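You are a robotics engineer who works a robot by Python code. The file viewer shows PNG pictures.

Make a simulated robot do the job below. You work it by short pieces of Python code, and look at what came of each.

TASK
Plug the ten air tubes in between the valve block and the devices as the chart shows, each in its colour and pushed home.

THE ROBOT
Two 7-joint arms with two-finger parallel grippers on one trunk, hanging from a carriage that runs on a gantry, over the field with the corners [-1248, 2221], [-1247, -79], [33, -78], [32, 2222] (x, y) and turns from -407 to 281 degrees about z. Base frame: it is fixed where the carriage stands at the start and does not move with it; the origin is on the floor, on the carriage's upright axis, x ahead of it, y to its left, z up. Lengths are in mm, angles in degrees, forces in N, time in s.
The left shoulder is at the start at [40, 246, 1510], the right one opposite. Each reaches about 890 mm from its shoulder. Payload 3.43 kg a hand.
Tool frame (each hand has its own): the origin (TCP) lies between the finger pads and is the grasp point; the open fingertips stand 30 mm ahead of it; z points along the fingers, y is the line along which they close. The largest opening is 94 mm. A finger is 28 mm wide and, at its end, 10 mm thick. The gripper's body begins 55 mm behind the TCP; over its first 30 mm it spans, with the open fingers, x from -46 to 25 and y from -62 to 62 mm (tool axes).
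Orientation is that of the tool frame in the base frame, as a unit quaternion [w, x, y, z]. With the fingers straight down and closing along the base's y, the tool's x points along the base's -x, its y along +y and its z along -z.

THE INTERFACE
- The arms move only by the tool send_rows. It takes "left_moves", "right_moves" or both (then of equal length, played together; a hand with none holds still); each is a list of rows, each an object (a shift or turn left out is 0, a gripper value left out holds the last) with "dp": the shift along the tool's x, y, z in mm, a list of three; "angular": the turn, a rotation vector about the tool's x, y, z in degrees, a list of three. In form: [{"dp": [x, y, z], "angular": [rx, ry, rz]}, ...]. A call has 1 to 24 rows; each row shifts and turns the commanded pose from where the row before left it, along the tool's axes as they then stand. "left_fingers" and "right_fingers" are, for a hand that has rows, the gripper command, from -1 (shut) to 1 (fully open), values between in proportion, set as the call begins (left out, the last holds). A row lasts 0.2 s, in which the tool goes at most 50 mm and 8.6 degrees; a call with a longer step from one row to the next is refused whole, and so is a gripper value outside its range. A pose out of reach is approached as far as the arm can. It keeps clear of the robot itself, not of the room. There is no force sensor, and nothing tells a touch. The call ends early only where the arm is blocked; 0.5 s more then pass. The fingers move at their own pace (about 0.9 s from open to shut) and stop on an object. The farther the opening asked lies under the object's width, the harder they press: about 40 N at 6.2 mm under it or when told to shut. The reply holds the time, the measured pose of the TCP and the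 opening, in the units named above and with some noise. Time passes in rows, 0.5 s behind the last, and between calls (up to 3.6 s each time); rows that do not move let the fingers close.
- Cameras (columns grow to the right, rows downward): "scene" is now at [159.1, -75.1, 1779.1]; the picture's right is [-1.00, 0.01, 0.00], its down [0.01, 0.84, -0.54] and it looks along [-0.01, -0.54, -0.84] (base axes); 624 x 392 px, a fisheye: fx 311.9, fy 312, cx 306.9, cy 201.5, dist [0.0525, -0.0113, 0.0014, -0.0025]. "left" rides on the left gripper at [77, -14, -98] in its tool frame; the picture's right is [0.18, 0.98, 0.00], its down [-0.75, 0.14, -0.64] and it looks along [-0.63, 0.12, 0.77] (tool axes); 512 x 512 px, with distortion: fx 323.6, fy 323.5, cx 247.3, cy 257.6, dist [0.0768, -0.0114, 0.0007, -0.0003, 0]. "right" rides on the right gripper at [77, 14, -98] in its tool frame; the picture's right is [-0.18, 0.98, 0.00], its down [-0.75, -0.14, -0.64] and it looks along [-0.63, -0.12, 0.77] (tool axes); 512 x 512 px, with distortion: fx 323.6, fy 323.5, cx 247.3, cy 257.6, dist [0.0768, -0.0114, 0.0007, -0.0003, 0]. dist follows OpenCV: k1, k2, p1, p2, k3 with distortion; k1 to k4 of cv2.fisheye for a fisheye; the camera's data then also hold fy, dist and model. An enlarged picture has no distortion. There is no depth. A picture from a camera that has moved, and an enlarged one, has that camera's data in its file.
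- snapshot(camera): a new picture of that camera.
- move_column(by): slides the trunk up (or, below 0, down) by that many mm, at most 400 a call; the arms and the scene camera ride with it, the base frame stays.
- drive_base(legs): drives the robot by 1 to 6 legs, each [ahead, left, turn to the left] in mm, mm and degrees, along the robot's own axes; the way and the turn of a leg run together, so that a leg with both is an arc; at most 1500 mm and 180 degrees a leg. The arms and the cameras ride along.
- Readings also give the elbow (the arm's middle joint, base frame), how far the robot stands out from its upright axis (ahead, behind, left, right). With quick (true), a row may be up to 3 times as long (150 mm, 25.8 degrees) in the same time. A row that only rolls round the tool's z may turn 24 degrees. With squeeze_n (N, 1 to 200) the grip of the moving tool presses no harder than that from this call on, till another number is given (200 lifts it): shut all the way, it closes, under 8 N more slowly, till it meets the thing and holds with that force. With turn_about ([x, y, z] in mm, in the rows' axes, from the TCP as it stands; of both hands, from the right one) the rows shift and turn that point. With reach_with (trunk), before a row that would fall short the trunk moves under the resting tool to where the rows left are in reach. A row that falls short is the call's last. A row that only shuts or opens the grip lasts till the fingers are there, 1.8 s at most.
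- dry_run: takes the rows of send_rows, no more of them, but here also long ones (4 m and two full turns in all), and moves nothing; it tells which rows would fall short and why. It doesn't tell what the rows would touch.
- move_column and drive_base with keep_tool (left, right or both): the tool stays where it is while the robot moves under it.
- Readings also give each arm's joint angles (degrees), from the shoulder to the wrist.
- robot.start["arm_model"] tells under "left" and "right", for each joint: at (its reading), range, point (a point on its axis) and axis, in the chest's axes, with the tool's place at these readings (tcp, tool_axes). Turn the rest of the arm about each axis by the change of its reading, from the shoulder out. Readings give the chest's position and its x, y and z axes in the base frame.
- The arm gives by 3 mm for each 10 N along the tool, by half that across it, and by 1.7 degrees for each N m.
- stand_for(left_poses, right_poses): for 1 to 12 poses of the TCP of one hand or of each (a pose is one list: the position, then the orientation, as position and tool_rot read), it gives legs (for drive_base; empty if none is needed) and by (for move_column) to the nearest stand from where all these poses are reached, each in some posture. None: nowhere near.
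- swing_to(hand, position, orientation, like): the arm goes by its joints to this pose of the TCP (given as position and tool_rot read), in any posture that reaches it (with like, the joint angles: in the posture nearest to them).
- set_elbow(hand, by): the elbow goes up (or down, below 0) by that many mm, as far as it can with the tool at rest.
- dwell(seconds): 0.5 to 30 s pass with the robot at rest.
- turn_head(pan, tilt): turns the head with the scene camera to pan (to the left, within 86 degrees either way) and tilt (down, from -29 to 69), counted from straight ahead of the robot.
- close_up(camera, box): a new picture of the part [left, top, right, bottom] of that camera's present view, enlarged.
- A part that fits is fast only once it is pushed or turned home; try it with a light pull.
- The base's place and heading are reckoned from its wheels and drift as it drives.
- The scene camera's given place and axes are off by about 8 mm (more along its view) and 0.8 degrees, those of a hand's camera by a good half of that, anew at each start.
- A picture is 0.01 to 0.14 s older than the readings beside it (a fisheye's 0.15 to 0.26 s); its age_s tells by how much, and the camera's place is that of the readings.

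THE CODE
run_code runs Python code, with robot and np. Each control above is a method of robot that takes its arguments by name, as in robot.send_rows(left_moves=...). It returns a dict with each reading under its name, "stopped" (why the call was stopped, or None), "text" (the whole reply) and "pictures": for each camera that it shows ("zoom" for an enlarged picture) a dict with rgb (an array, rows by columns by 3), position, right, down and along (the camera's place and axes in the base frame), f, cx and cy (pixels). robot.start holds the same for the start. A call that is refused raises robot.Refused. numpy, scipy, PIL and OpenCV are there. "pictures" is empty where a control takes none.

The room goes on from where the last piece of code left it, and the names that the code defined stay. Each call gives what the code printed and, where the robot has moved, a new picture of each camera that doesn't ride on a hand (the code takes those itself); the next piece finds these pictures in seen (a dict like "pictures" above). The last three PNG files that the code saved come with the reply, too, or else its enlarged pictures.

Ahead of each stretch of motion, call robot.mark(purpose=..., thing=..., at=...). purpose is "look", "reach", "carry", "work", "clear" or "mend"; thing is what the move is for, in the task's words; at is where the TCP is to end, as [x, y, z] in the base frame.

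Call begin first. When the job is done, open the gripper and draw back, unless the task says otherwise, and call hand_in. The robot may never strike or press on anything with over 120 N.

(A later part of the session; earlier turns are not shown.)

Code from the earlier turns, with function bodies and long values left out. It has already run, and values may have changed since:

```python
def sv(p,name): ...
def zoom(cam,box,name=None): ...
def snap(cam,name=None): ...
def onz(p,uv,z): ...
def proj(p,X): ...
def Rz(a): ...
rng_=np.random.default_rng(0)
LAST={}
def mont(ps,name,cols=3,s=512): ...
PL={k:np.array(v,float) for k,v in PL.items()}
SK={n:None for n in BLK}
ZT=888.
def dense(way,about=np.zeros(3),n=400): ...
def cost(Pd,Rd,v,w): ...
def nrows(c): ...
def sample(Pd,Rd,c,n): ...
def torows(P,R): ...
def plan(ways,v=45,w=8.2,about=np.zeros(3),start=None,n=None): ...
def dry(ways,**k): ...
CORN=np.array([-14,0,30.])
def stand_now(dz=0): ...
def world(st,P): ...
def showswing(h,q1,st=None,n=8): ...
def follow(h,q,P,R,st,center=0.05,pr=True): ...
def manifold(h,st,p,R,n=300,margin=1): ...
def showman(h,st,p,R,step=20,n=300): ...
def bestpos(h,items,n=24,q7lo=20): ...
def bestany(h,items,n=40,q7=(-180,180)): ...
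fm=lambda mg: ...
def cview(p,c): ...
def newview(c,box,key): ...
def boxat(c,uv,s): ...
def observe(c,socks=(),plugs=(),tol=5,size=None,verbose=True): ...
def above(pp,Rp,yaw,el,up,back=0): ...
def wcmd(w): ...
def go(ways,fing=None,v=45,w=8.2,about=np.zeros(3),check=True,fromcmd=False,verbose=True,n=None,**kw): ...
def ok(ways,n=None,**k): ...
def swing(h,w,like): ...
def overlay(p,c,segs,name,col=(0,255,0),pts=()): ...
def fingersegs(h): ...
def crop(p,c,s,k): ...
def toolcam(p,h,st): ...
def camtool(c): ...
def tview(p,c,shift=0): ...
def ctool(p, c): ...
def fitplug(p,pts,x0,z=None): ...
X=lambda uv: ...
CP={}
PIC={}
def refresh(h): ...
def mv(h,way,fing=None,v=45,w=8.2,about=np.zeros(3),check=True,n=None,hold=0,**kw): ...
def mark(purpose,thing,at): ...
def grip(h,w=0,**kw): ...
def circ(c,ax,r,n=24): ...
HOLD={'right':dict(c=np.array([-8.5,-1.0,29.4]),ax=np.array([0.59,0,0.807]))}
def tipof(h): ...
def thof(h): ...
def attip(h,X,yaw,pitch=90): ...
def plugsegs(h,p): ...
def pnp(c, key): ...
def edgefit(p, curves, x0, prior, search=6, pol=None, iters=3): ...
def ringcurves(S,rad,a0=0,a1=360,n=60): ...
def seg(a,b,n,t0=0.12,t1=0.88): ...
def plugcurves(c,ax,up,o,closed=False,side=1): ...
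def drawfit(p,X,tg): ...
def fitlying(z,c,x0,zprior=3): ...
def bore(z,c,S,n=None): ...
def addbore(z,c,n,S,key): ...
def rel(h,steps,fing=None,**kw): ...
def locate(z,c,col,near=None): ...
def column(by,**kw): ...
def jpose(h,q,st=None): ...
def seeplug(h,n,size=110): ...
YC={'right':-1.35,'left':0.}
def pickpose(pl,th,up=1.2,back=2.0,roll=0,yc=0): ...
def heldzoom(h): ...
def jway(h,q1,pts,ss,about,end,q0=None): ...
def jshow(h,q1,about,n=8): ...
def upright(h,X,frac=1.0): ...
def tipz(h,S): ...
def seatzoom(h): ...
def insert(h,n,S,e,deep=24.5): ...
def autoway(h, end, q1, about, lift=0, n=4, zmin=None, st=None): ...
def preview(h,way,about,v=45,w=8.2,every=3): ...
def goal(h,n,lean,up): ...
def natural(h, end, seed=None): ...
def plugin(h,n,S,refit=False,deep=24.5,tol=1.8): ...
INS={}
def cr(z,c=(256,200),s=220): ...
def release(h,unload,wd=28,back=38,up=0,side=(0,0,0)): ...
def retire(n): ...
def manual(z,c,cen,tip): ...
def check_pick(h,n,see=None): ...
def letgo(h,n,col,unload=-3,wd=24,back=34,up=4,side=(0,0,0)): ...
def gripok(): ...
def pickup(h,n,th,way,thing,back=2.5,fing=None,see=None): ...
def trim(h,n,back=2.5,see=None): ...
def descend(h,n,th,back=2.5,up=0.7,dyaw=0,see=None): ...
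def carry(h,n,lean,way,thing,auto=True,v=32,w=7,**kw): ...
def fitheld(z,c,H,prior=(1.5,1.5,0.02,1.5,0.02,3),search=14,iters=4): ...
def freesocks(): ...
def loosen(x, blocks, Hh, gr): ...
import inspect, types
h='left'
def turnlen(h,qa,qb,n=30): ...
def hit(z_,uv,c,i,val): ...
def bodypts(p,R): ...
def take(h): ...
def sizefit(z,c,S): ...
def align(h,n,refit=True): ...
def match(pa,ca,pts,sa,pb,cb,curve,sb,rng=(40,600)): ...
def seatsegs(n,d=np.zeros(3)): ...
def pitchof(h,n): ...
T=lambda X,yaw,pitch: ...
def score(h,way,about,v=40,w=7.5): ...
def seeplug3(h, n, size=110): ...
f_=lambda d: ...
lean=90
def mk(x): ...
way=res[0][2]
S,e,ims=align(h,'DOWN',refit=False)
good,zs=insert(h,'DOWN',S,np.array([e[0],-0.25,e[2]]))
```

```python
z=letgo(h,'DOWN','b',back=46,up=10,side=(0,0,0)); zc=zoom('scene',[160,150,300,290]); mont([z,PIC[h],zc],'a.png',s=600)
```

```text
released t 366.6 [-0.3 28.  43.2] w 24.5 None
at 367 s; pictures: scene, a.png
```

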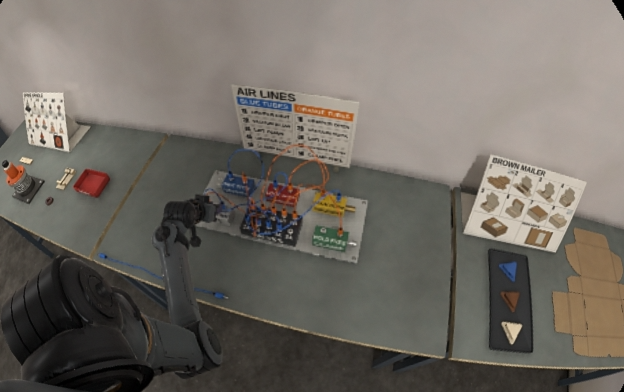

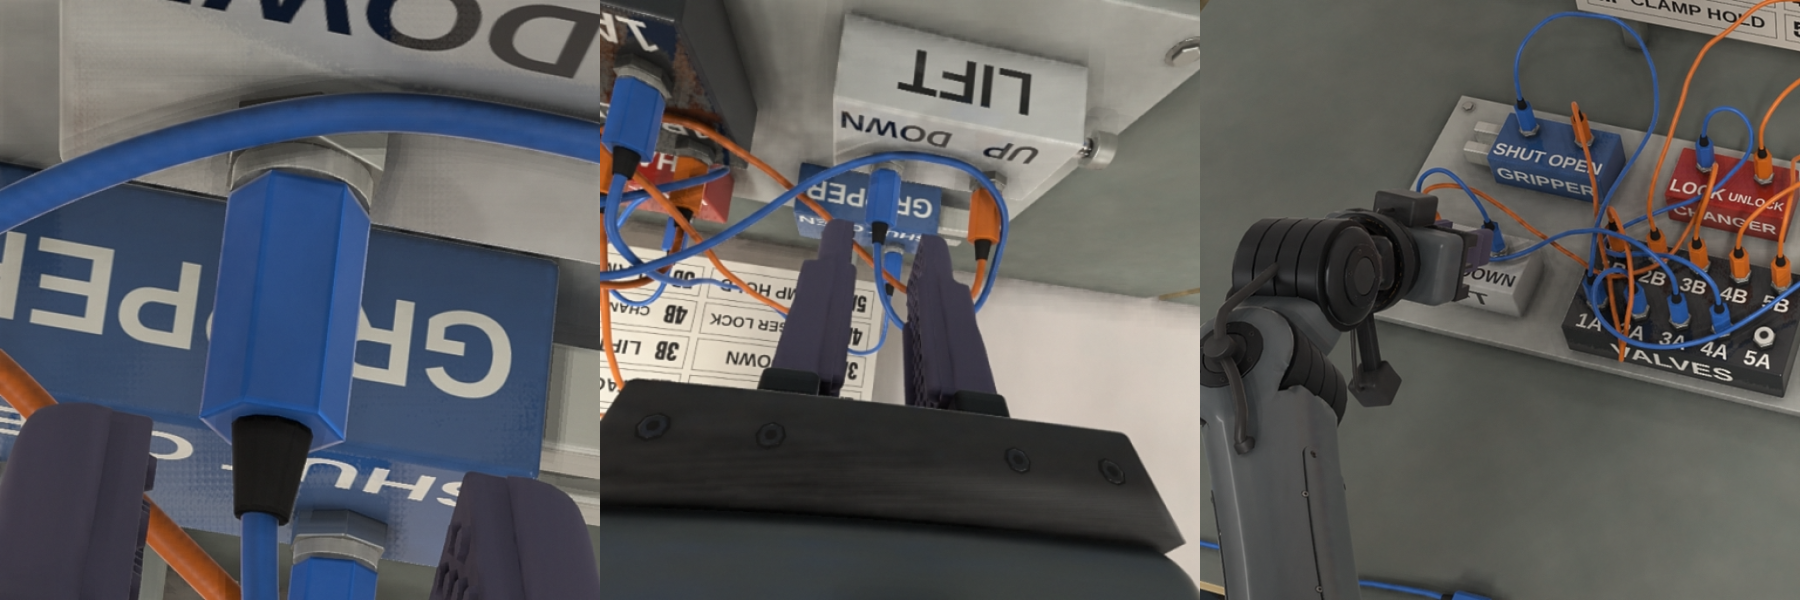

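```python
qs_=cview(snap('scene'),'S'); n='bi5'; uv=proj(qs_,np.r_[PL[n][:2],ZT+7])[0]; o_=locate(zoom('scene',boxat('S',uv,60)),'S','b',near=PL[n])[0]; print(PL[n],o_); PL[n]=o_[0]
th=40; pp,Rp=pickpose(PL['bi5'],th,yc=YC[h],back=3); pre=above(pp,Rp,PL['bi5'][2],th+1,30)
print(LAST['chest position'],LAST['trunk travel left (down, up)'],CP[h][0]+CP[h][1]@CORN)
for dz in (75,88):
    for w_ in (pre,(pp,Rp)):
        Q,P=manifold(h,stand_now(dz),*w_,n=200); Q=Q[(Q[:,5]<-60)&(Q[:,6]>0)&(Q[:,6]<70)]; print(dz,Q[np.abs(Q[:,6]-35).argmin()].round().tolist() if len(Q) else None)
for l in (115,128): print(l); showman(h,stand_now(84),*goal(h,'5A',l,-20),step=30)
```

```text
[ 281.42 -488.98  181.19] (array([ 281.3 , -488.68,  180.91]), np.float64(0.26), array([ 33., 129.]))
[29.5, -75.2, 1517.3] [-671.0, 110.0] [ 364.98 -745.75  977.97]
75 [17.0, 4.0, 117.0, 58.0, -16.0, -102.0, 35.0]
75 [13.0, 9.0, 117.0, 45.0, -16.0, -96.0, 35.0]
88 [15.0, 6.0, 118.0, 53.0, -19.0, -100.0, 37.0]
88 [11.0, 11.0, 117.0, 38.0, -16.0, -92.0, 35.0]
115
    [  56.   31. -128.   57.  -37.  -39. -167.] m 5 elbow [ 170. -543. 1417.]
    [  59.   28. -136.   57.  -38.  -35. -160.] m 11 elbow [ 152. -544. 1422.]
    [ 57. -14. 136.  61. -10.  -2. -80.] m 9 elbow [ -13. -431. 1399.]
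    [ 52. -18. 123.  62.  -4.  -1. -70.] m 5 elbow [ -17. -407. 1384.]
    [ 21. -17.  54.  59.  28. -11. -15.] m 6 elbow [  57. -317. 1298.]
    [ 28. -21.  72.  60.  21.  -6. -30.] m 2 elbow [  24. -331. 1318.]
    [  9.  -4.  19.  57.  37. -26.  14.] m 19 elbow [ 135. -316. 1272.]
    [  5.  12. -10.  57.  36. -42.  44.] m 35 elbow [ 209. -346. 1273.]
    [  7.  25. -32.  60.  25. -53.  74.] m 48 elbow [ 259. -391. 1294.]
    [ 13.  34. -48.  61.  10. -58. 101.] m 57 elbow [ 279. -434. 1321.]
    [ 21.  39. -62.  62.  -3. -58. 121.] m 51 elbow [ 278. -466. 1343.]
    [ 15.  35. -51.  62.   7. -58. 105.] m 57 elbow [ 280. -441. 1326.]
    [ 28.  40. -73.  61. -13. -57. 137.] m 35 elbow [ 268. -488. 1360.]
    [ 43.  39. -99.  59. -29. -50. 166.] m 6 elbow [ 229. -525. 1392.]
128
    [  49.   29. -108.   46.  -46.  -42. -169.] m 3 elbow [ 166. -524. 1391.]
    [  55.   23. -128.   45.  -48.  -30. -153.] m 19 elbow [ 131. -527. 1403.]
    [ 58. -11. 140.  55. -11.  11. -76.] m 7 elbow [  -6. -445. 1403.]
    [ 57. -12. 136.  55.  -8.  11. -72.] m 11 elbow [  -8. -438. 1399.]
    [ 20.  -7.  29.  46.  46. -19.  14.] m 16 elbow [  89. -352. 1293.]
    [ 29. -16.  61.  50.  37.  -2. -11.] m 7 elbow [  38. -357. 1318.]
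    [ 14.   5.  -4.  46.  46. -40.  42.] m 28 elbow [ 151. -365. 1281.]
    [ 13.  17. -25.  50.  36. -55.  68.] m 40 elbow [ 203. -389. 1287.]
    [ 16.  28. -43.  55.  12. -64. 102.] m 51 elbow [ 242. -429. 1310.]
    [ 17.  30. -46.  55.   7. -65. 109.] m 50 elbow [ 246. -438. 1316.]
    [ 26.  34. -61.  54. -16. -63. 138.] m 34 elbow [ 242. -474. 1341.]
    [ 25.  34. -59.  54. -14. -64. 135.] m 37 elbow [ 244. -470. 1339.]
    [ 37.  34. -81.  50. -35. -56. 165.] m 7 elbow [ 213. -505. 1367.]
at 367 s; pictures: 1534_zoom.png
```

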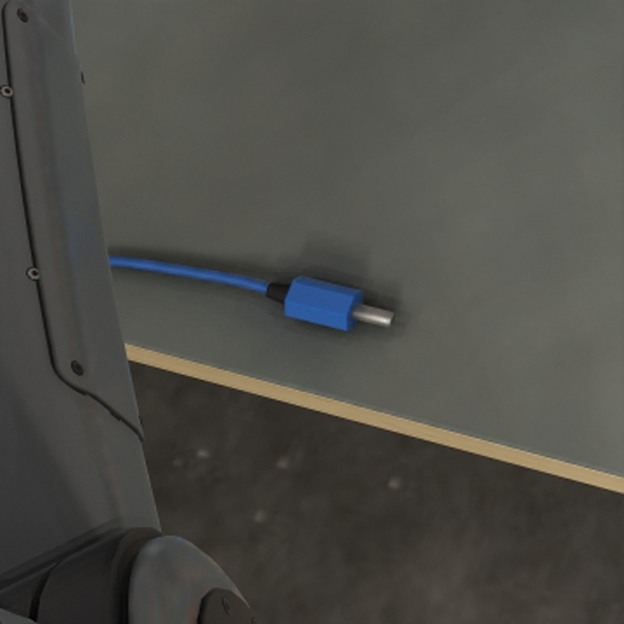

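```python
mark('reach','blue tube 5A - CLAMP HOLD, first plug',pp)
column(84); refresh(h); a=CP[h][0]+CP[h][1]@CORN; print(a,LAST[h+'_joint angles'])
q1=natural(h,pre,[15,6,118,53,-19,-100,37]); print(turnlen(h,np.array(LAST[h+'_joint angles']),q1))
way=jway(h,q1,[[352,-680,1040],[325,-600,985],[298,-525,930],[287,-495,906]],[.15,.48,.8,.95],CORN,pre)
preview(h,way,CORN,every=2); sv(PIC[h],'a.png')
```

```text
column t 368.1 [28.4, -75.1, 1602.0] None
[ 365.39 -745.35 1063.88] [6.2, -4.1, 78.1, 90.2, -31.2, -52.1, -11.5]
posture [  15.    6.  118.   54.  -21. -100.   39.] margin 15.0
(121, 120)
   0 pt [ 365. -745. 1064.] cam [ 352. -578. 1106.] wrist [ 366. -593. 1223.] q [  5.  -4.  77.  90. -31. -52. -10.]
   2 pt [ 356. -699. 1048.] cam [ 326. -540. 1112.] wrist [ 356. -566. 1224.] q [  5.  -8.  79.  95. -32. -59.  -1.]
   4 pt [ 346. -658. 1028.] cam [ 301. -518. 1118.] wrist [ 351. -552. 1221.] q [  6. -11.  82.  97. -33. -67.   9.]
   6 pt [ 336. -629. 1007.] cam [ 283. -511. 1123.] wrist [ 354. -548. 1211.] q [ 10. -12.  87.  95. -33. -75.  17.]
   8 pt [ 325. -601.  986.] cam [ 274. -511. 1124.] wrist [ 363. -544. 1196.] q [ 14. -11.  93.  92. -32. -82.  24.]
   10 pt [ 315. -571.  964.] cam [ 275. -508. 1121.] wrist [ 379. -535. 1172.] q [ 18.  -9. 101.  87. -31. -89.  27.]
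   12 pt [ 304. -541.  942.] cam [ 283. -506. 1110.] wrist [ 397. -521. 1141.] q [ 20.  -6. 107.  81. -26. -95.  30.]
   14 pt [ 293. -512.  921.] cam [ 299. -503. 1094.] wrist [ 418. -503. 1103.] q [ 19.  -2. 112.  73. -21. -99.  31.]
   16 pt [ 286. -492.  899.] cam [ 319. -502. 1069.] wrist [ 437. -489. 1059.] q [  17.    3.  116.   60.  -14. -101.   32.]
   17 pt [ 284. -490.  892.] cam [ 324. -503. 1060.] wrist [ 441. -488. 1046.] q [  16.    5.  116.   55.  -12. -100.   32.]
17 rows (True, 'every row is in reach')
at 368 s; pictures: scene, a.png
```

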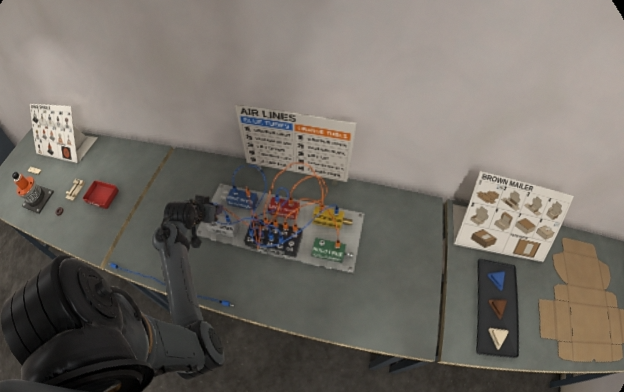

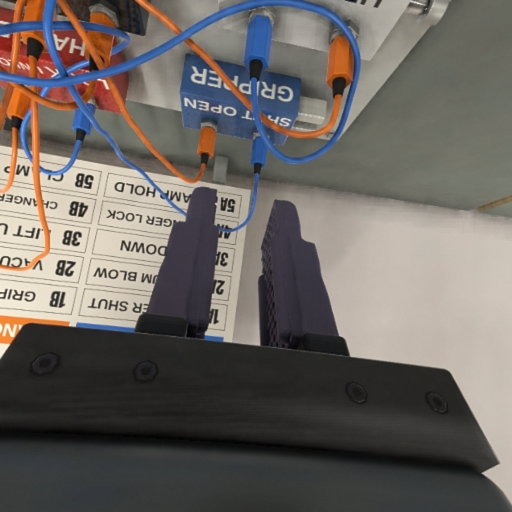

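```python
r=mv(h,way,about=CORN)
if r and not r['stopped']:
    o=descend(h,'bi5',th,back=3.0,up=0.4,see=seeplug3)
    ims=list(o); g=gripok(); print(INS['d'],g)
    if g: ims.append(take(h))
    mont(ims+[PIC[h]],'a.png',cols=4,s=420); VS=zoom('scene',[232,195,322,285],'b.png')
    lean=124; end=goal(h,'5A',lean,18); refresh(h); p,R=CP[h]; tip0=p+R@tipof(h)
    q1=natural(h,end,[5,10,0,62,30,-42,44]); print(turnlen(h,np.array(LAST[h+'_joint angles']),q1))
    way=jway(h,q1,[tip0+[-5,-6,32],[170,-585,935],[103,-685,950],[112,-724,946]],[0.08,0.5,0.92,0.99],tipof(h),end)
    preview(h,way,tipof(h),v=32,w=7.5,every=2)
```

```text
left 17 rows t=372.0 err [-1.6  0.8  1.9] [0.1  0.09 0.05] cam-read [-1.3  0.   2.8] w 24.5 q [16, 4, 114, 56, -2, -101, 24]
bi5 at [ 280.2 -487.7] yaw 181.0 z edge 868.7 fit 0.81
left 6 rows t=373.3 err [-0.3 -1.  -2.4] [ 0.05 -0.08  0.21] cam-read [-1.4 -0.1 -1.8] w 24.4 q [13, 10, 115, 41, -2, -93, 23]
bi5 at [ 280.8 -488.6] yaw 181.1 z edge 865.4 fit 0.9
corner vs plug: along -2.5 side 0.2 below axis 7.3 yaw off 0.2
(np.float64(-2.5377221810225388), np.float64(0.2205965589904234), np.float64(7.297081068534567)) True
grip t 374.1 w 14.3 moved [ 0.2 -0.3  0.1] None
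held {'c': array([-6.66,  1.27, 27.39]), 'ax': array([ 0.64, -0.01,  0.77])} [ 0.2  -0.18  0.    0.85 -0.    1.12] 0.83 | free depth -1.15
posture [  8.   9.  -8.  61.  48. -48.  38.] margin 32.0
(114, 103)
   0 pt [ 251. -490.  866.] cam [ 326. -504. 1026.] wrist [ 442. -487. 1011.] q [ 12.  11. 115.  40.  -2. -92.  22.]
   2 pt [ 245. -498.  901.] cam [ 290. -524. 1070.] wrist [ 409. -519. 1075.] q [ 16.  -1. 102.  65.   1. -98.  27.]
   4 pt [ 225. -520.  917.] cam [ 227. -546. 1092.] wrist [ 342. -554. 1124.] q [ 12. -10.  83.  79.   4. -95.  34.]
   6 pt [ 198. -551.  927.] cam [ 157. -571. 1099.] wrist [ 260. -592. 1156.] q [  4. -10.  58.  84.   9. -90.  46.]
   8 pt [ 171. -583.  935.] cam [  91. -592. 1092.] wrist [ 174. -624. 1171.] q [ -2.  -1.  31.  83.  16. -89.  59.]
   10 pt [ 145. -611.  941.] cam [  44. -584. 1084.] wrist [ 110. -615. 1179.] q [ -5.   7.  11.  84.  20. -84.  66.]
   12 pt [ 118. -639.  947.] cam [   6. -575. 1068.] wrist [  53. -600. 1175.] q [ -3.  17. -10.  82.  26. -81.  73.]
   14 pt [ 103. -677.  950.] cam [ -10. -578. 1043.] wrist [  18. -594. 1158.] q [  5.  25. -29.  75.  31. -78.  76.]
   16 pt [ 116. -731.  943.] cam [  13. -608. 1018.] wrist [  33. -613. 1135.] q [  8.  27. -33.  68.  30. -67.  76.]
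   17 pt [ 122. -738.  937.] cam [  20. -614. 1011.] wrist [  40. -618. 1128.] q [  8.  27. -32.  65.  29. -65.  76.]
17 rows (True, 'every row is in reach')
at 374 s; pictures: scene, a.png, b.png
```

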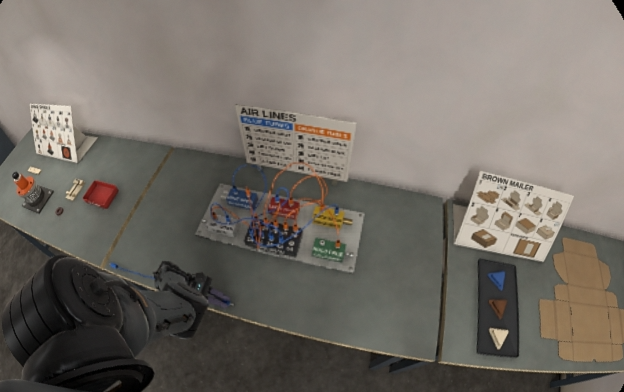

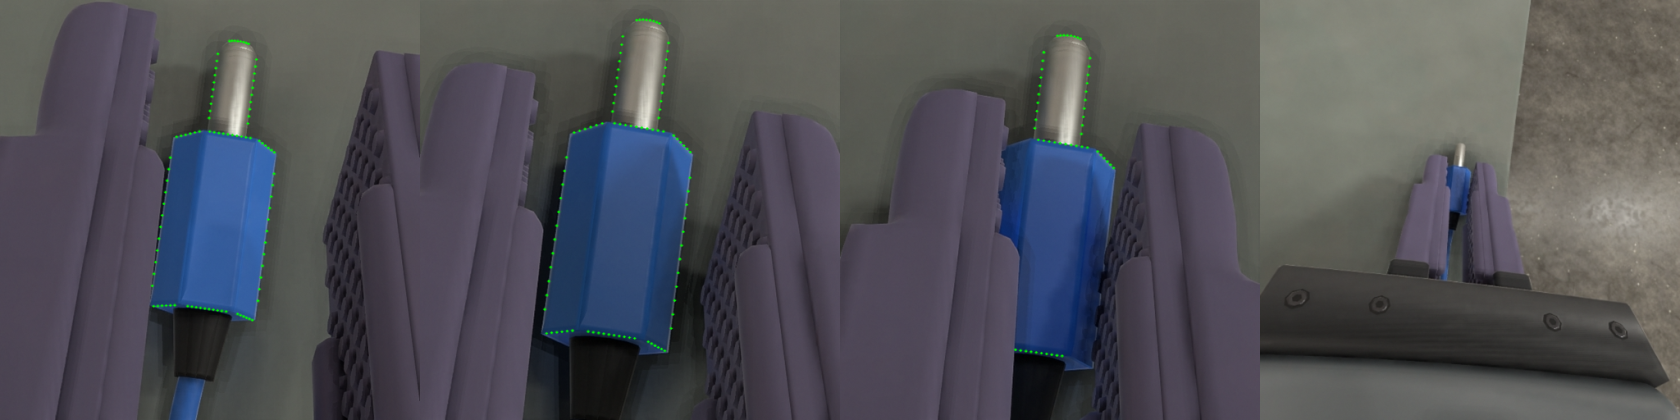

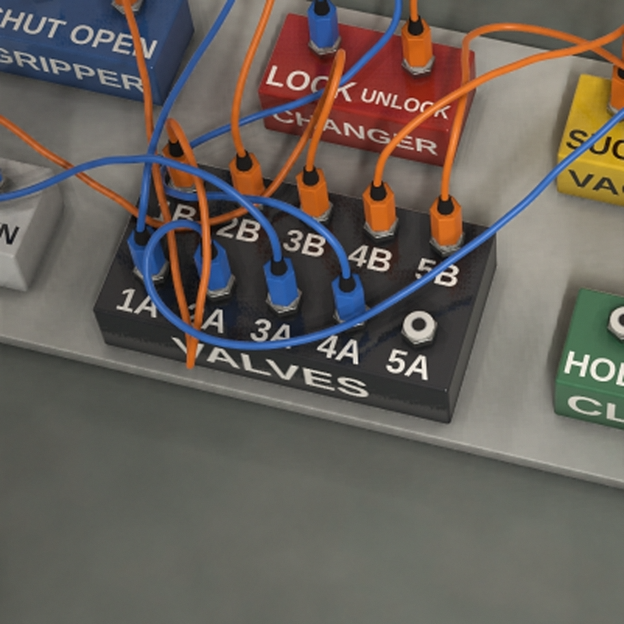

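```python
H=HOLD[h]; o_=tview(PIC[h],'L')['position']; vd=H['c']+10*H['ax']-o_; vd/=np.linalg.norm(vd); HOLD[h]=dict(c=H['c']+0.9*vd,ax=H['ax']); print(HOLD[h])
end=goal(h,'5A',lean,18); way=jway(h,q1,[tip0+[-5,-6,32],[170,-585,935],[103,-685,950],[112,-724,946]],[0.08,0.5,0.92,0.99],tipof(h),end)
good=carry(h,'5A',lean,way,'blue tube 5A - CLAMP HOLD, plug to port 5A',auto=False,v=32,w=7.5,hold=1)
```

```text
{'c': array([-7.14,  1.35, 28.15]), 'ax': array([ 0.64, -0.01,  0.77])}
left 18 rows t=378.1 err [ 2.5  2.1 -0.5] [ 0.28 -0.11  0.04] cam-read [ 0.1 -0.  -0.5] w 14.3 q [9, 29, -35, 67, 25, -66, 82]
held change [-0.02 -0.08 -0.   -0.3   0.   -0.3 ] 0.74
Lv50 [('5A', [0.7, 0.7])]
size cue [(np.float64(3.51), 0.98), (np.float64(0.77), 0.92)] -> 1.31
shift [ 0.79  0.66 -0.05] [0.65 0.83 0.58] res 0.01 | tip-socket [ 1.16  2.58 18.16] axis [-0.01 -0.   -1.  ]
paused
at 378 s; pictures: scene, c.png
```

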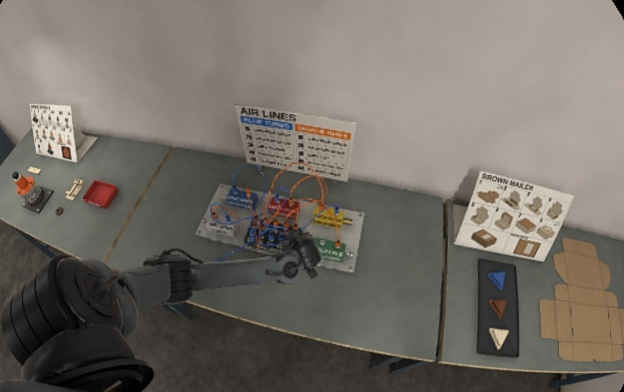

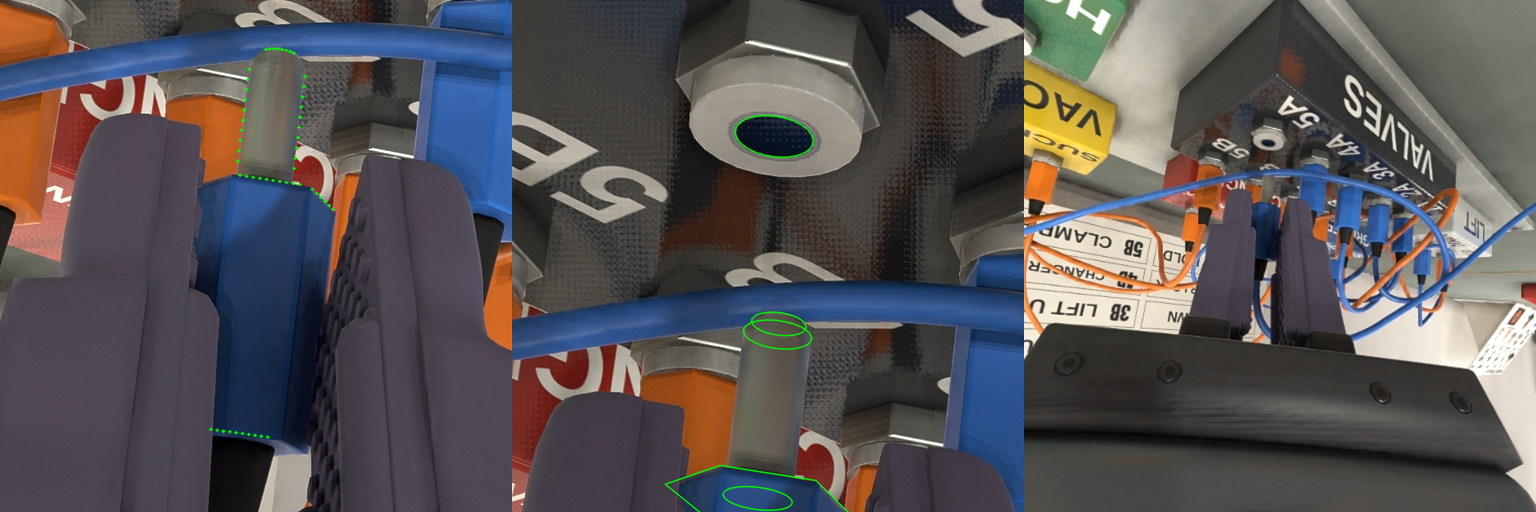

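```python
good=plugin(h,'5A',INS['S']); print(good)
```

```text
left 4 rows t=379.3 err [-1.  -1.8 -0.6] [-0.04  0.28 -0.07] cam-read [-1.3 -2.6 -1. ] w 14.3 q [10, 27, -35, 62, 24, -64, 83]
held change [-0.06 -0.05 -0.   -0.04  0.   -0.35] 0.78
Lv51 [('5A', [-1.8, 1.6])]
size cue [(np.float64(4.48), 1.0), (np.float64(3.65), 0.72)] -> 2.74
shift [-0.57  0.09 -0.91] [0.69 0.84 0.51] res 0.01 | tip-socket [-0.73 -0.28  4.23] axis [-0.01 -0.   -1.  ]
t=380.6 asked [  0.7   0.3 -11.7] cam [ 0.1  1.5 -7.3] read [-1.2 -0.8 -8.9] rot [-0.22 -0.04  0.17] w 14.3 None
entered [-0.53  1.13 -2.97]
NOT IN
False
at 381 s; pictures: scene, a.png
```

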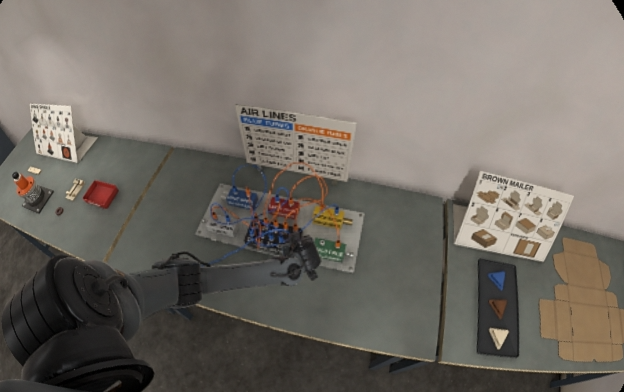

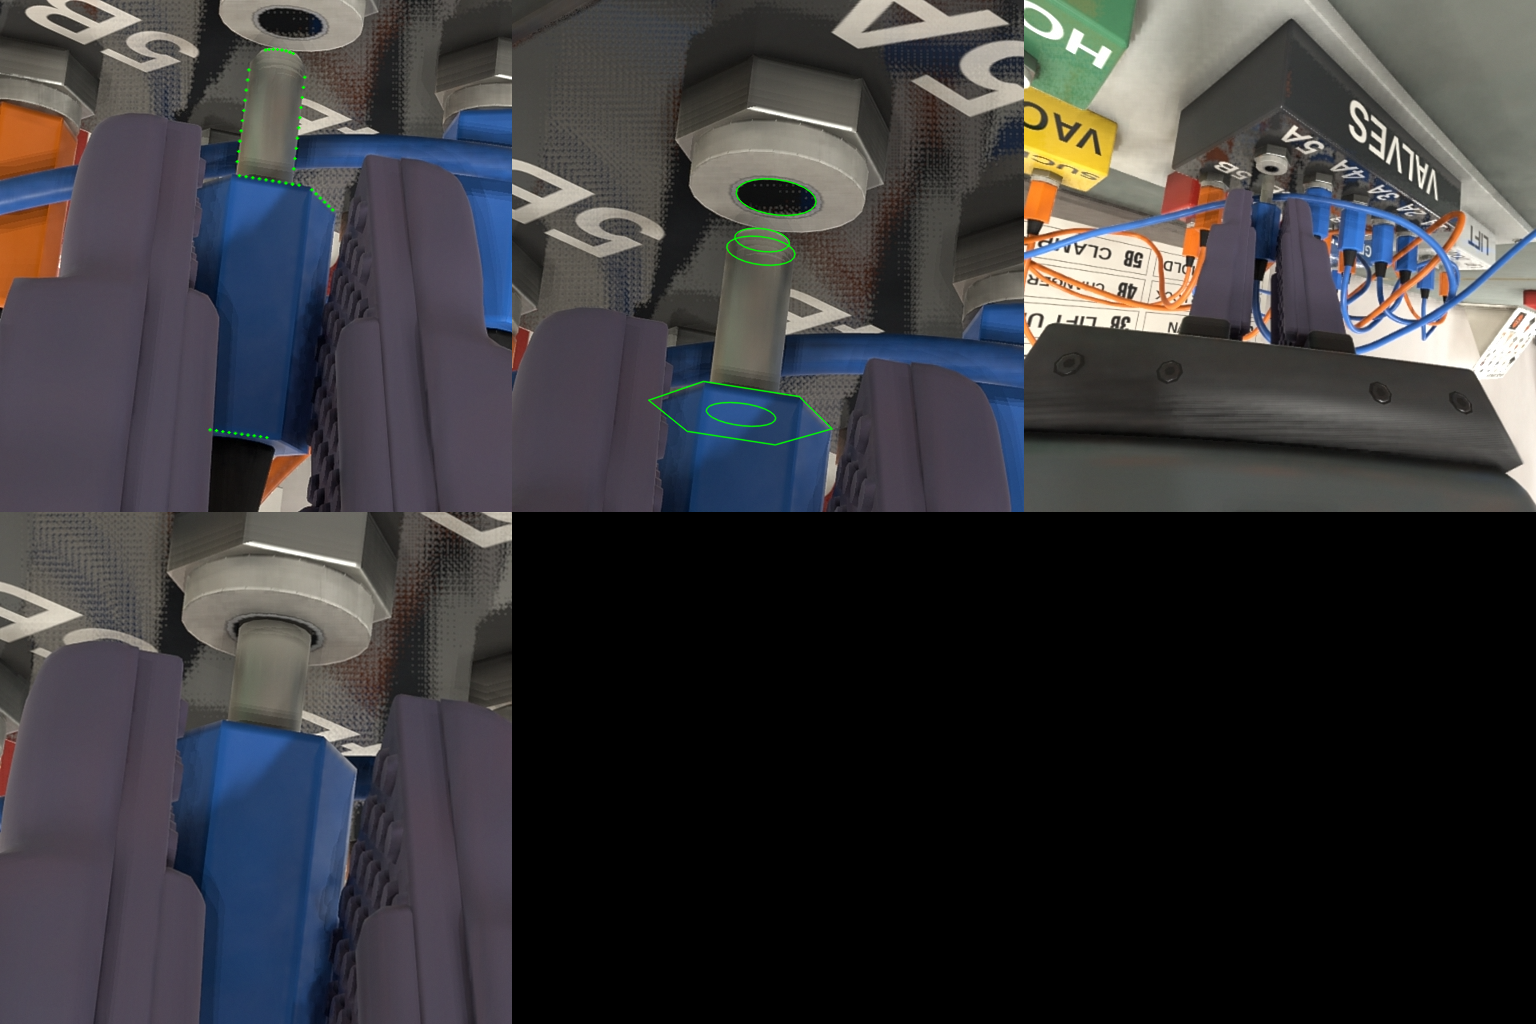

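```python
S=INS['S']; d=17.
rel(h,[[0,0,-d*f] for f in (.25,.25,.22,.18,.1,0)]); t=tipz(h,S); z1=seatzoom(h); print('pushed',t); zs=[z1]
if t[2]<-12.5:
    rel(h,[[0,0,12*f] for f in (.35,.35,.3)]); t=tipz(h,S); zs.append(seatzoom(h)); print('pulled',t)
mont(zs+[PIC[h]],'a.png')
```

```text
t=382.0 asked [  0.   0. -17.] cam [ -2.7  -0.3 -11.3] read [ -0.5   1.2 -11.1] rot [-0.54 -0.44  0.11] w 14.3 None
pushed [ -2.87   0.45 -13.99]
t=382.9 asked [ 0.  0. 12.] cam [ 1.8 -1.3  0.5] read [ 1.3 -1.9 -0.2] rot [ 0.65  0.55 -0.58] w 14.3 None
pulled [ -1.68  -0.5  -13.86]
at 383 s; pictures: scene, a.png
```

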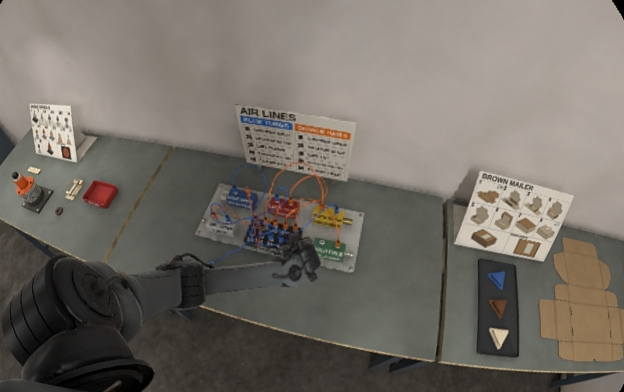

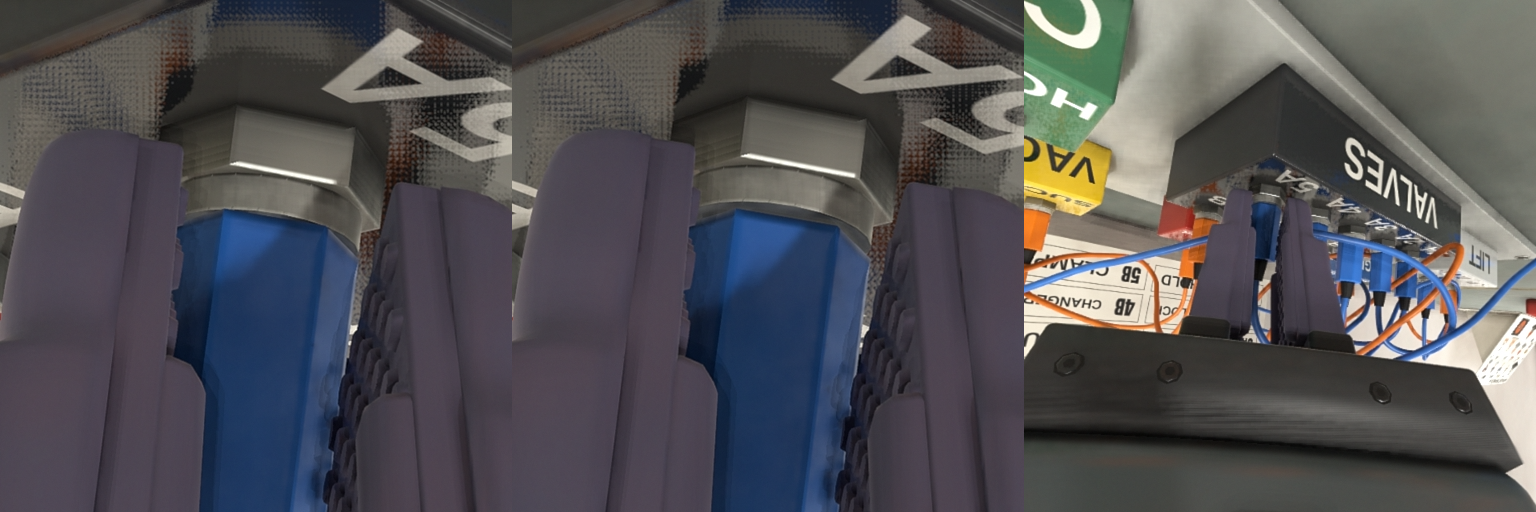

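```python
z=letgo(h,'5A','b',back=44,up=4,side=(-6,10,0)); zc=zoom('scene',[140,160,350,370]); zd=zoom('scene',[150,225,230,305]); print(locate(zd,'S','b')); mont([z,PIC[h],zc,zd],'a.png',cols=2,s=600)
```

```text
released t 384.6 [-19.5  35.5  38. ] w 24.2 None
[]
at 385 s; pictures: scene, a.png
```

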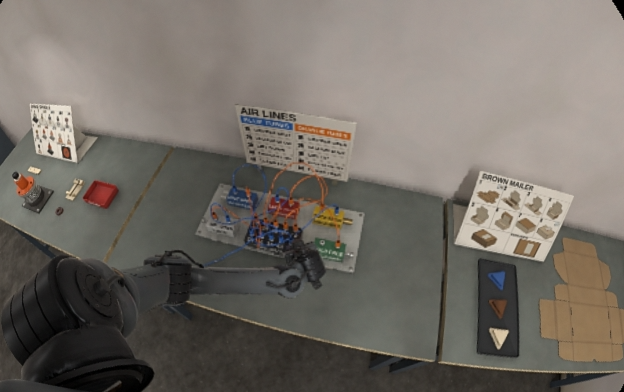

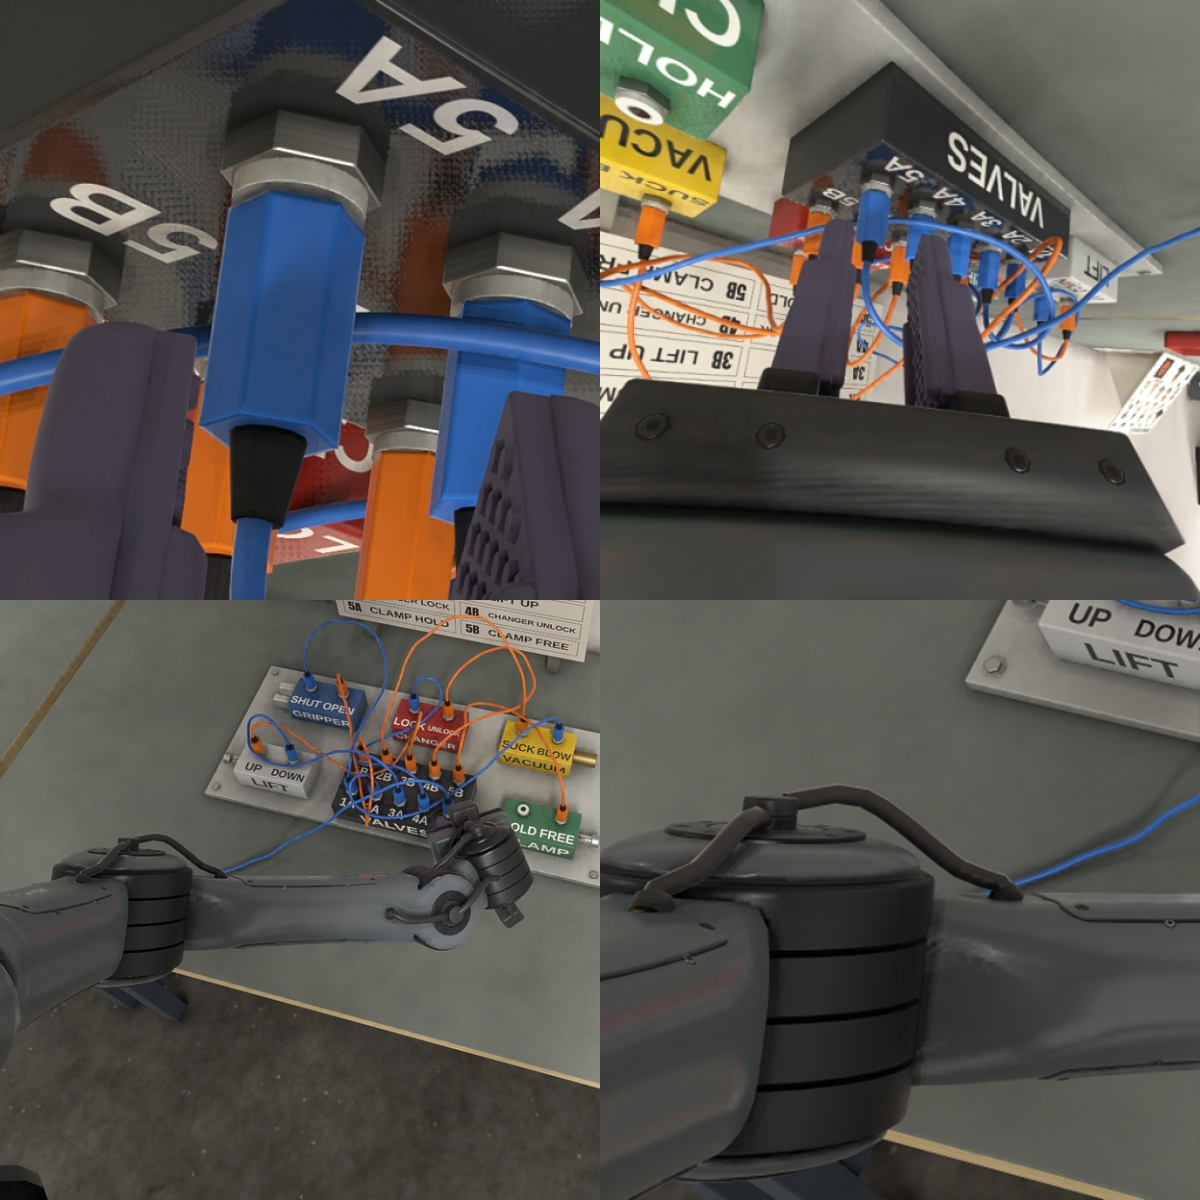

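```python
q=cview(zd,'S'); k=624/600
P_=[onz(q,np.array(uv)*k,ZT+z_) for uv,z_ in (((600,197),25),((540,238),10),((470,265),5),((418,288),4))]; print(np.round(P_))
A=P_[-1][:2]; best=None
for L in range(20,150):
    X=A+L*Rz(36)[:2,0]
    if np.linalg.norm(X-SK['5A'][:2])>=384: break
PL['bo5']=np.r_[X,37.]; print(PL['bo5'],L)
th=40; pp,Rp=pickpose(PL['bo5'],th,yc=YC[h],back=3)
for dz in (-30,-45,-60): print(dz); showman(h,stand_now(dz),pp,Rp,step=60)
refresh(h); print(CP[h][0]+CP[h][1]@CORN,LAST[h+'_joint angles'])
```

```text
[[ 325. -660.  885.]
 [ 353. -634.  870.]
 [ 386. -612.  865.]
 [ 409. -593.  864.]]
[ 459.81 -555.6    37.  ] 63
-30
    [  6.  29.   7.  28.   1. -82. -39.] m 26 elbow [ 292. -410. 1281.]
    [  6.  30.   6.  27.  -9. -81. -29.] m 25 elbow [ 297. -416. 1286.]
-45
    [  4.  26.   9.  33.  26. -84. -62.] m 31 elbow [ 286. -396. 1257.]
    [  3.  32.   8.  33. -25. -84. -15.] m 31 elbow [ 316. -409. 1274.]
-60
    [  35.   30.  136.   16.   56.   44. -164.] m 8 elbow [ 258. -487. 1296.]
    [ 13.  23.  14.  22.  54. -75. -90.] m 20 elbow [ 251. -423. 1247.]
    [  6.  25.   9.  32.  44. -84. -79.] m 30 elbow [ 276. -398. 1240.]
    [  2.  34.  11.  36. -39. -86.  -4.] m 29 elbow [ 326. -409. 1264.]
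    [ 45.  24. 146.  39.  33.  45. 171.] m 1 elbow [ 202. -508. 1309.]
[ 104.66 -710.99  973.07] [8.8, 29.5, -41.7, 71.1, 30.5, -71.0, 83.1]
at 385 s; pictures: none, as the robot has not moved
```

```python
pre=above(pp,Rp,37,th+1,48+45)
q1=natural(h,pre,[-8,26,20,55,-10,-94,-30])
way=jway(h,q1,[[105,-655,990],[225,-585,988],[390,-560,968]],[.06,.42,.85],CORN,pre)
preview(h,way,CORN,every=2); sc=score(h,way,CORN,45,8.2); print(sc)
if sc[1]>7:
    mark('reach','blue tube 5A - CLAMP HOLD, free plug',pp)
    r=mv(h,way,about=CORN)
    qs_=cview(snap('scene'),'S'); zd=zoom('scene',boxat('S',proj(qs_,np.r_[PL['bo5'][:2],ZT+7])[0],60)); print(locate(zd,'S','b',near=PL['bo5']))
    q=cview(PIC[h],'L'); zh=zoom(h,boxat('L',proj(q,np.r_[PL['bo5'][:2],ZT+7])[0],150)); print(locate(zh,'L','b',near=PL['bo5']))
    mont([PIC[h],zh,zd],'a.png')
```

```text
posture [ -9.  28.  21.  57. -15. -97. -28.] margin 18.0
   0 pt [ 105. -711.  973.] cam [  -1. -580. 1014.] wrist [  19. -584. 1132.] q [  9.  29. -41.  71.  31. -71.  83.]
   2 pt [ 106. -649.  990.] cam [   4. -517. 1036.] wrist [  11. -535. 1153.] q [  7.  34. -49.  83.  35. -84.  78.]
   4 pt [ 138. -615.  990.] cam [  43. -484. 1053.] wrist [  32. -528. 1163.] q [ -0.  34. -40.  88.  27. -90.  67.]
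   6 pt [ 194. -593.  989.] cam [ 105. -468. 1069.] wrist [  73. -534. 1164.] q [ -9.  34. -28.  91.  20. -94.  53.]
   8 pt [ 244. -580.  987.] cam [ 162. -468. 1090.] wrist [ 116. -549. 1163.] q [-15.  31. -15.  92.  13. -97.  37.]
   10 pt [ 293. -571.  982.] cam [ 222. -480. 1112.] wrist [ 166. -572. 1163.] q [-19.  26.  -0.  90.   5. -98.  18.]
   12 pt [ 343. -564.  975.] cam [ 281. -503. 1124.] wrist [ 214. -598. 1151.] q [ -18.   24.   10.   84.   -3. -100.    3.]
   14 pt [ 396. -560.  967.] cam [ 340. -532. 1128.] wrist [ 263. -623. 1131.] q [ -15.   25.   16.   73.  -11. -101.  -11.]
   16 pt [ 446. -557.  957.] cam [ 404. -562. 1125.] wrist [ 320. -646. 1114.] q [-10.  28.  21.  60. -18. -98. -23.]
   17 pt [ 457. -556.  955.] cam [ 417. -569. 1123.] wrist [ 331. -651. 1109.] q [ -9.  29.  21.  57. -19. -97. -25.]
17 rows (True, 'every row is in reach')
(np.float64(389.2972780236673), np.float64(14.404968754804443), np.float64(9.583722406422961), 17)
left 17 rows t=388.3 err [-1.8 -1.2 -0.5] [ 0.31  0.19 -0.2 ] cam-read [-2.4  0.2  0.2] w 24.2 q [-9, 29, 21, 56, -20, -97, -25]
[(array([ 471.4 , -552.41,   31.63]), np.float64(0.55), array([150.,  38.]))]
[(array([ 470.26, -553.22,   31.88]), np.float64(0.35), array([128.,  31.]))]
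at 388 s; pictures: scene, a.png
```

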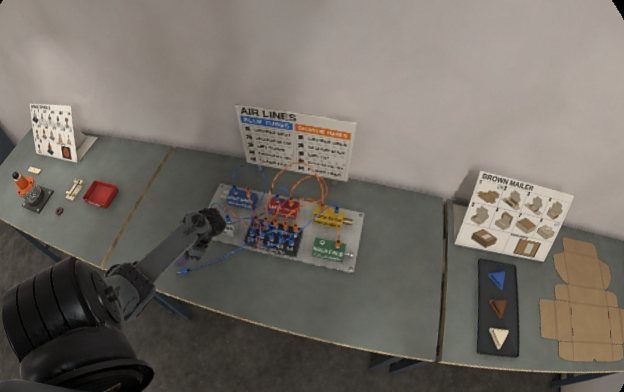

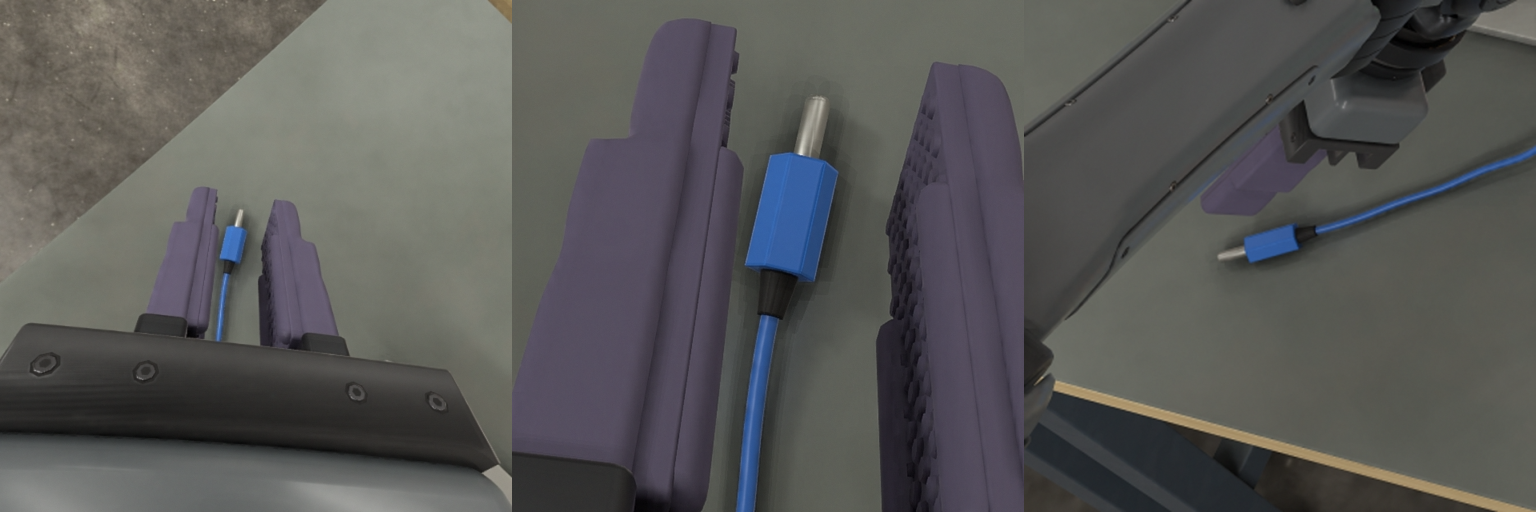

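```python
PL['bo5']=np.array([470.8,-552.8,31.8])
src=inspect.getsource(seeplug3).replace("zz=(X[2]+x[2]-0.5)/2","w_=0.75 if fr>0.8 else 0.5; zz=(1-w_)*X[2]+w_*(x[2]-0.4)"); exec(src); seeplug2=seeplug3
column(-50)
o=descend(h,'bo5',th,back=3.0,up=0.6,see=seeplug3)
ims=list(o); g=gripok(); print(INS['d'],g)
if g: ims.append(take(h))
mont(ims+[PIC[h]],'a.png',cols=4,s=420); VS=zoom('scene',[215,170,365,320],'b.png')
```

```text
column t 389.5 [29.2, -75.3, 1551.6] None
bo5 at [ 469.7 -552.8] yaw 31.8 z edge 865.9 fit 0.93
left 7 rows t=391.2 err [ 2.1 -1.6  1.3] [-0.06 -0.16  0.17] cam-read [-1.  -1.1  0.6] w 24.2 q [-3, 32, 9, 41, -19, -85, -22]
bo5 at [ 471.9 -554.3] yaw 31.8 z edge 868.3 fit 0.85
corner vs plug: along -2.6 side -0.3 below axis 6.7 yaw off 0.2
(np.float64(-2.6230112703683193), np.float64(-0.2758447645324935), np.float64(6.693652088516274)) True
grip t 391.9 w 14.5 moved [ 0.1  1.1 -0.2] None
held {'c': array([-7.21,  1.27, 27.69]), 'ax': array([ 0.64, -0.03,  0.77])} [-0.04 -0.18  0.    1.46 -0.   -0.48] 0.85 | free depth 0.42
at 392 s; pictures: scene, a.png, b.png
```

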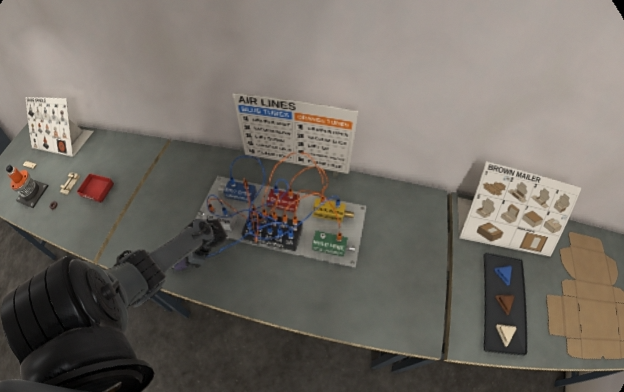

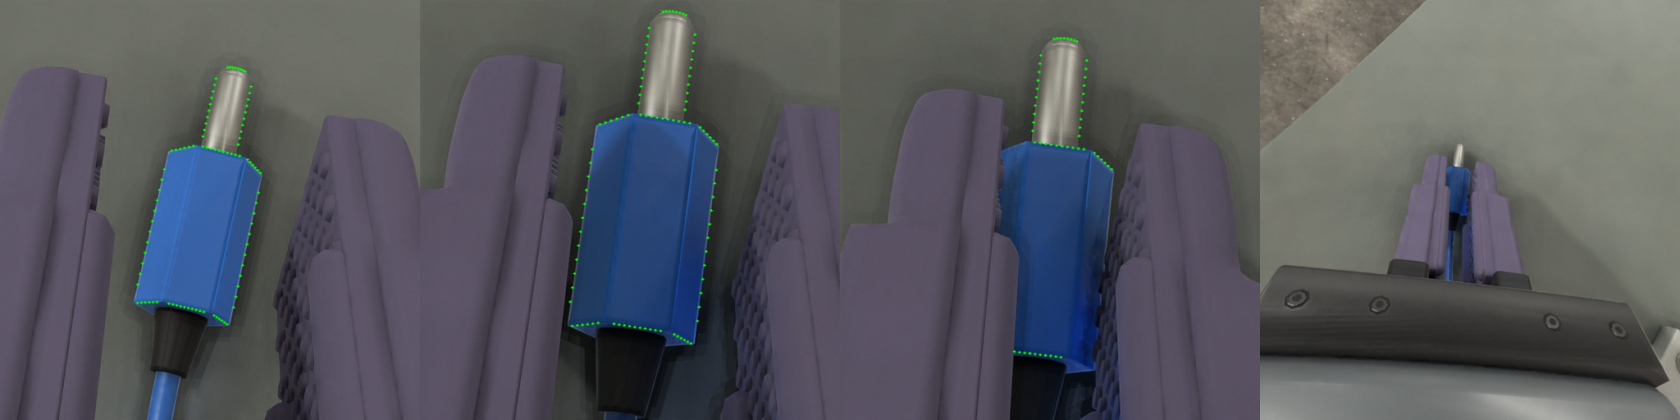

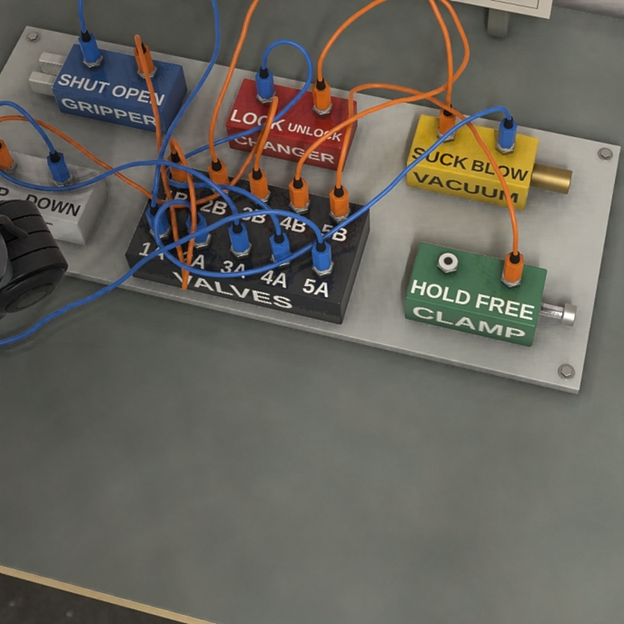

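```python
lean=94; end=goal(h,'HOLD',lean,18); refresh(h); p,R=CP[h]; tip0=p+R@tipof(h)
def mk(x): return [T(tip0+[-14,-4,30],x[3],x[0]),T([345,-570,x[6]],x[4],x[1]),T([180,-595,x[7]],x[5],x[2]),T([50,-670,955],lean,90),T([22,-740,947],lean,90),end]
res=[]
for i in range(40):
    x=np.array([8,50,84,38,70,90,925,955])+rng_.normal(0,1,8)*[3,8,4,3,8,4,6,6]; w_=mk(x); res.append((score(h,w_,tipof(h),38,7.5),x,w_))
res.sort(key=lambda r:r[0][0]-25*min(r[0][1],13))
for r in res[:3]: print(np.round(r[0]),r[1].round())
way=res[0][2]; preview(h,way,tipof(h),v=38,w=7.5,every=2)
```

```text
[532.  12.  15.  21.] [  3.  37.  74.  39.  71.  91. 917. 958.]
[518.  11.  15.  21.] [  4.  35.  78.  39.  61.  87. 922. 949.]
[540.  11.  12.  23.] [  5.  35.  80.  35.  80.  93. 927. 945.]
   0 pt [ 496. -537.  868.] cam [ 425. -564. 1028.] wrist [ 333. -638. 1012.] q [ -3.  32.   9.  42. -20. -86. -22.]
   2 pt [ 474. -543.  901.] cam [ 420. -569. 1068.] wrist [ 342. -659. 1065.] q [ -7.  28.  26.  54. -24. -95. -20.]
   4 pt [ 435. -552.  908.] cam [ 402. -559. 1082.] wrist [ 342. -660. 1102.] q [ -7.  21.  39.  65. -24. -97. -18.]
   6 pt [ 388. -562.  912.] cam [ 373. -545. 1088.] wrist [ 334. -650. 1129.] q [ -6.  13.  48.  74. -23. -97. -16.]
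   8 pt [ 337. -571.  918.] cam [ 335. -527. 1090.] wrist [ 318. -627. 1151.] q [ -4.   3.  55.  85. -21. -95. -14.]
   10 pt [ 283. -578.  935.] cam [ 279. -496. 1093.] wrist [ 275. -582. 1175.] q [ -7.  -7.  54.  99. -19. -87.  -8.]
   12 pt [ 223. -586.  953.] cam [ 213. -472. 1088.] wrist [ 221. -536. 1188.] q [-16. -11.  42. 109. -13. -75.   4.]
   14 pt [ 157. -602.  958.] cam [ 138. -463. 1067.] wrist [ 153. -505. 1178.] q [-25.  -1.  16. 111.  11. -61.  15.]
   16 pt [  88. -636.  957.] cam [  65. -485. 1046.] wrist [  81. -511. 1162.] q [-18.   8.  -3. 103.  33. -55.  15.]
   18 pt [  36. -693.  953.] cam [  11. -533. 1028.] wrist [  26. -548. 1145.] q [ -6.   9.  -9.  90.  39. -50.  17.]
   20 pt [  21. -755.  942.] cam [  -4. -595. 1016.] wrist [  11. -610. 1134.] q [  3.   9.  -7.  78.  31. -48.  21.]
   21 pt [  21. -767.  937.] cam [  -5. -607. 1011.] wrist [  10. -622. 1128.] q [  5.  10.  -6.  74.  29. -47.  23.]
21 rows (True, 'every row is in reach')
at 392 s; pictures: scene
```

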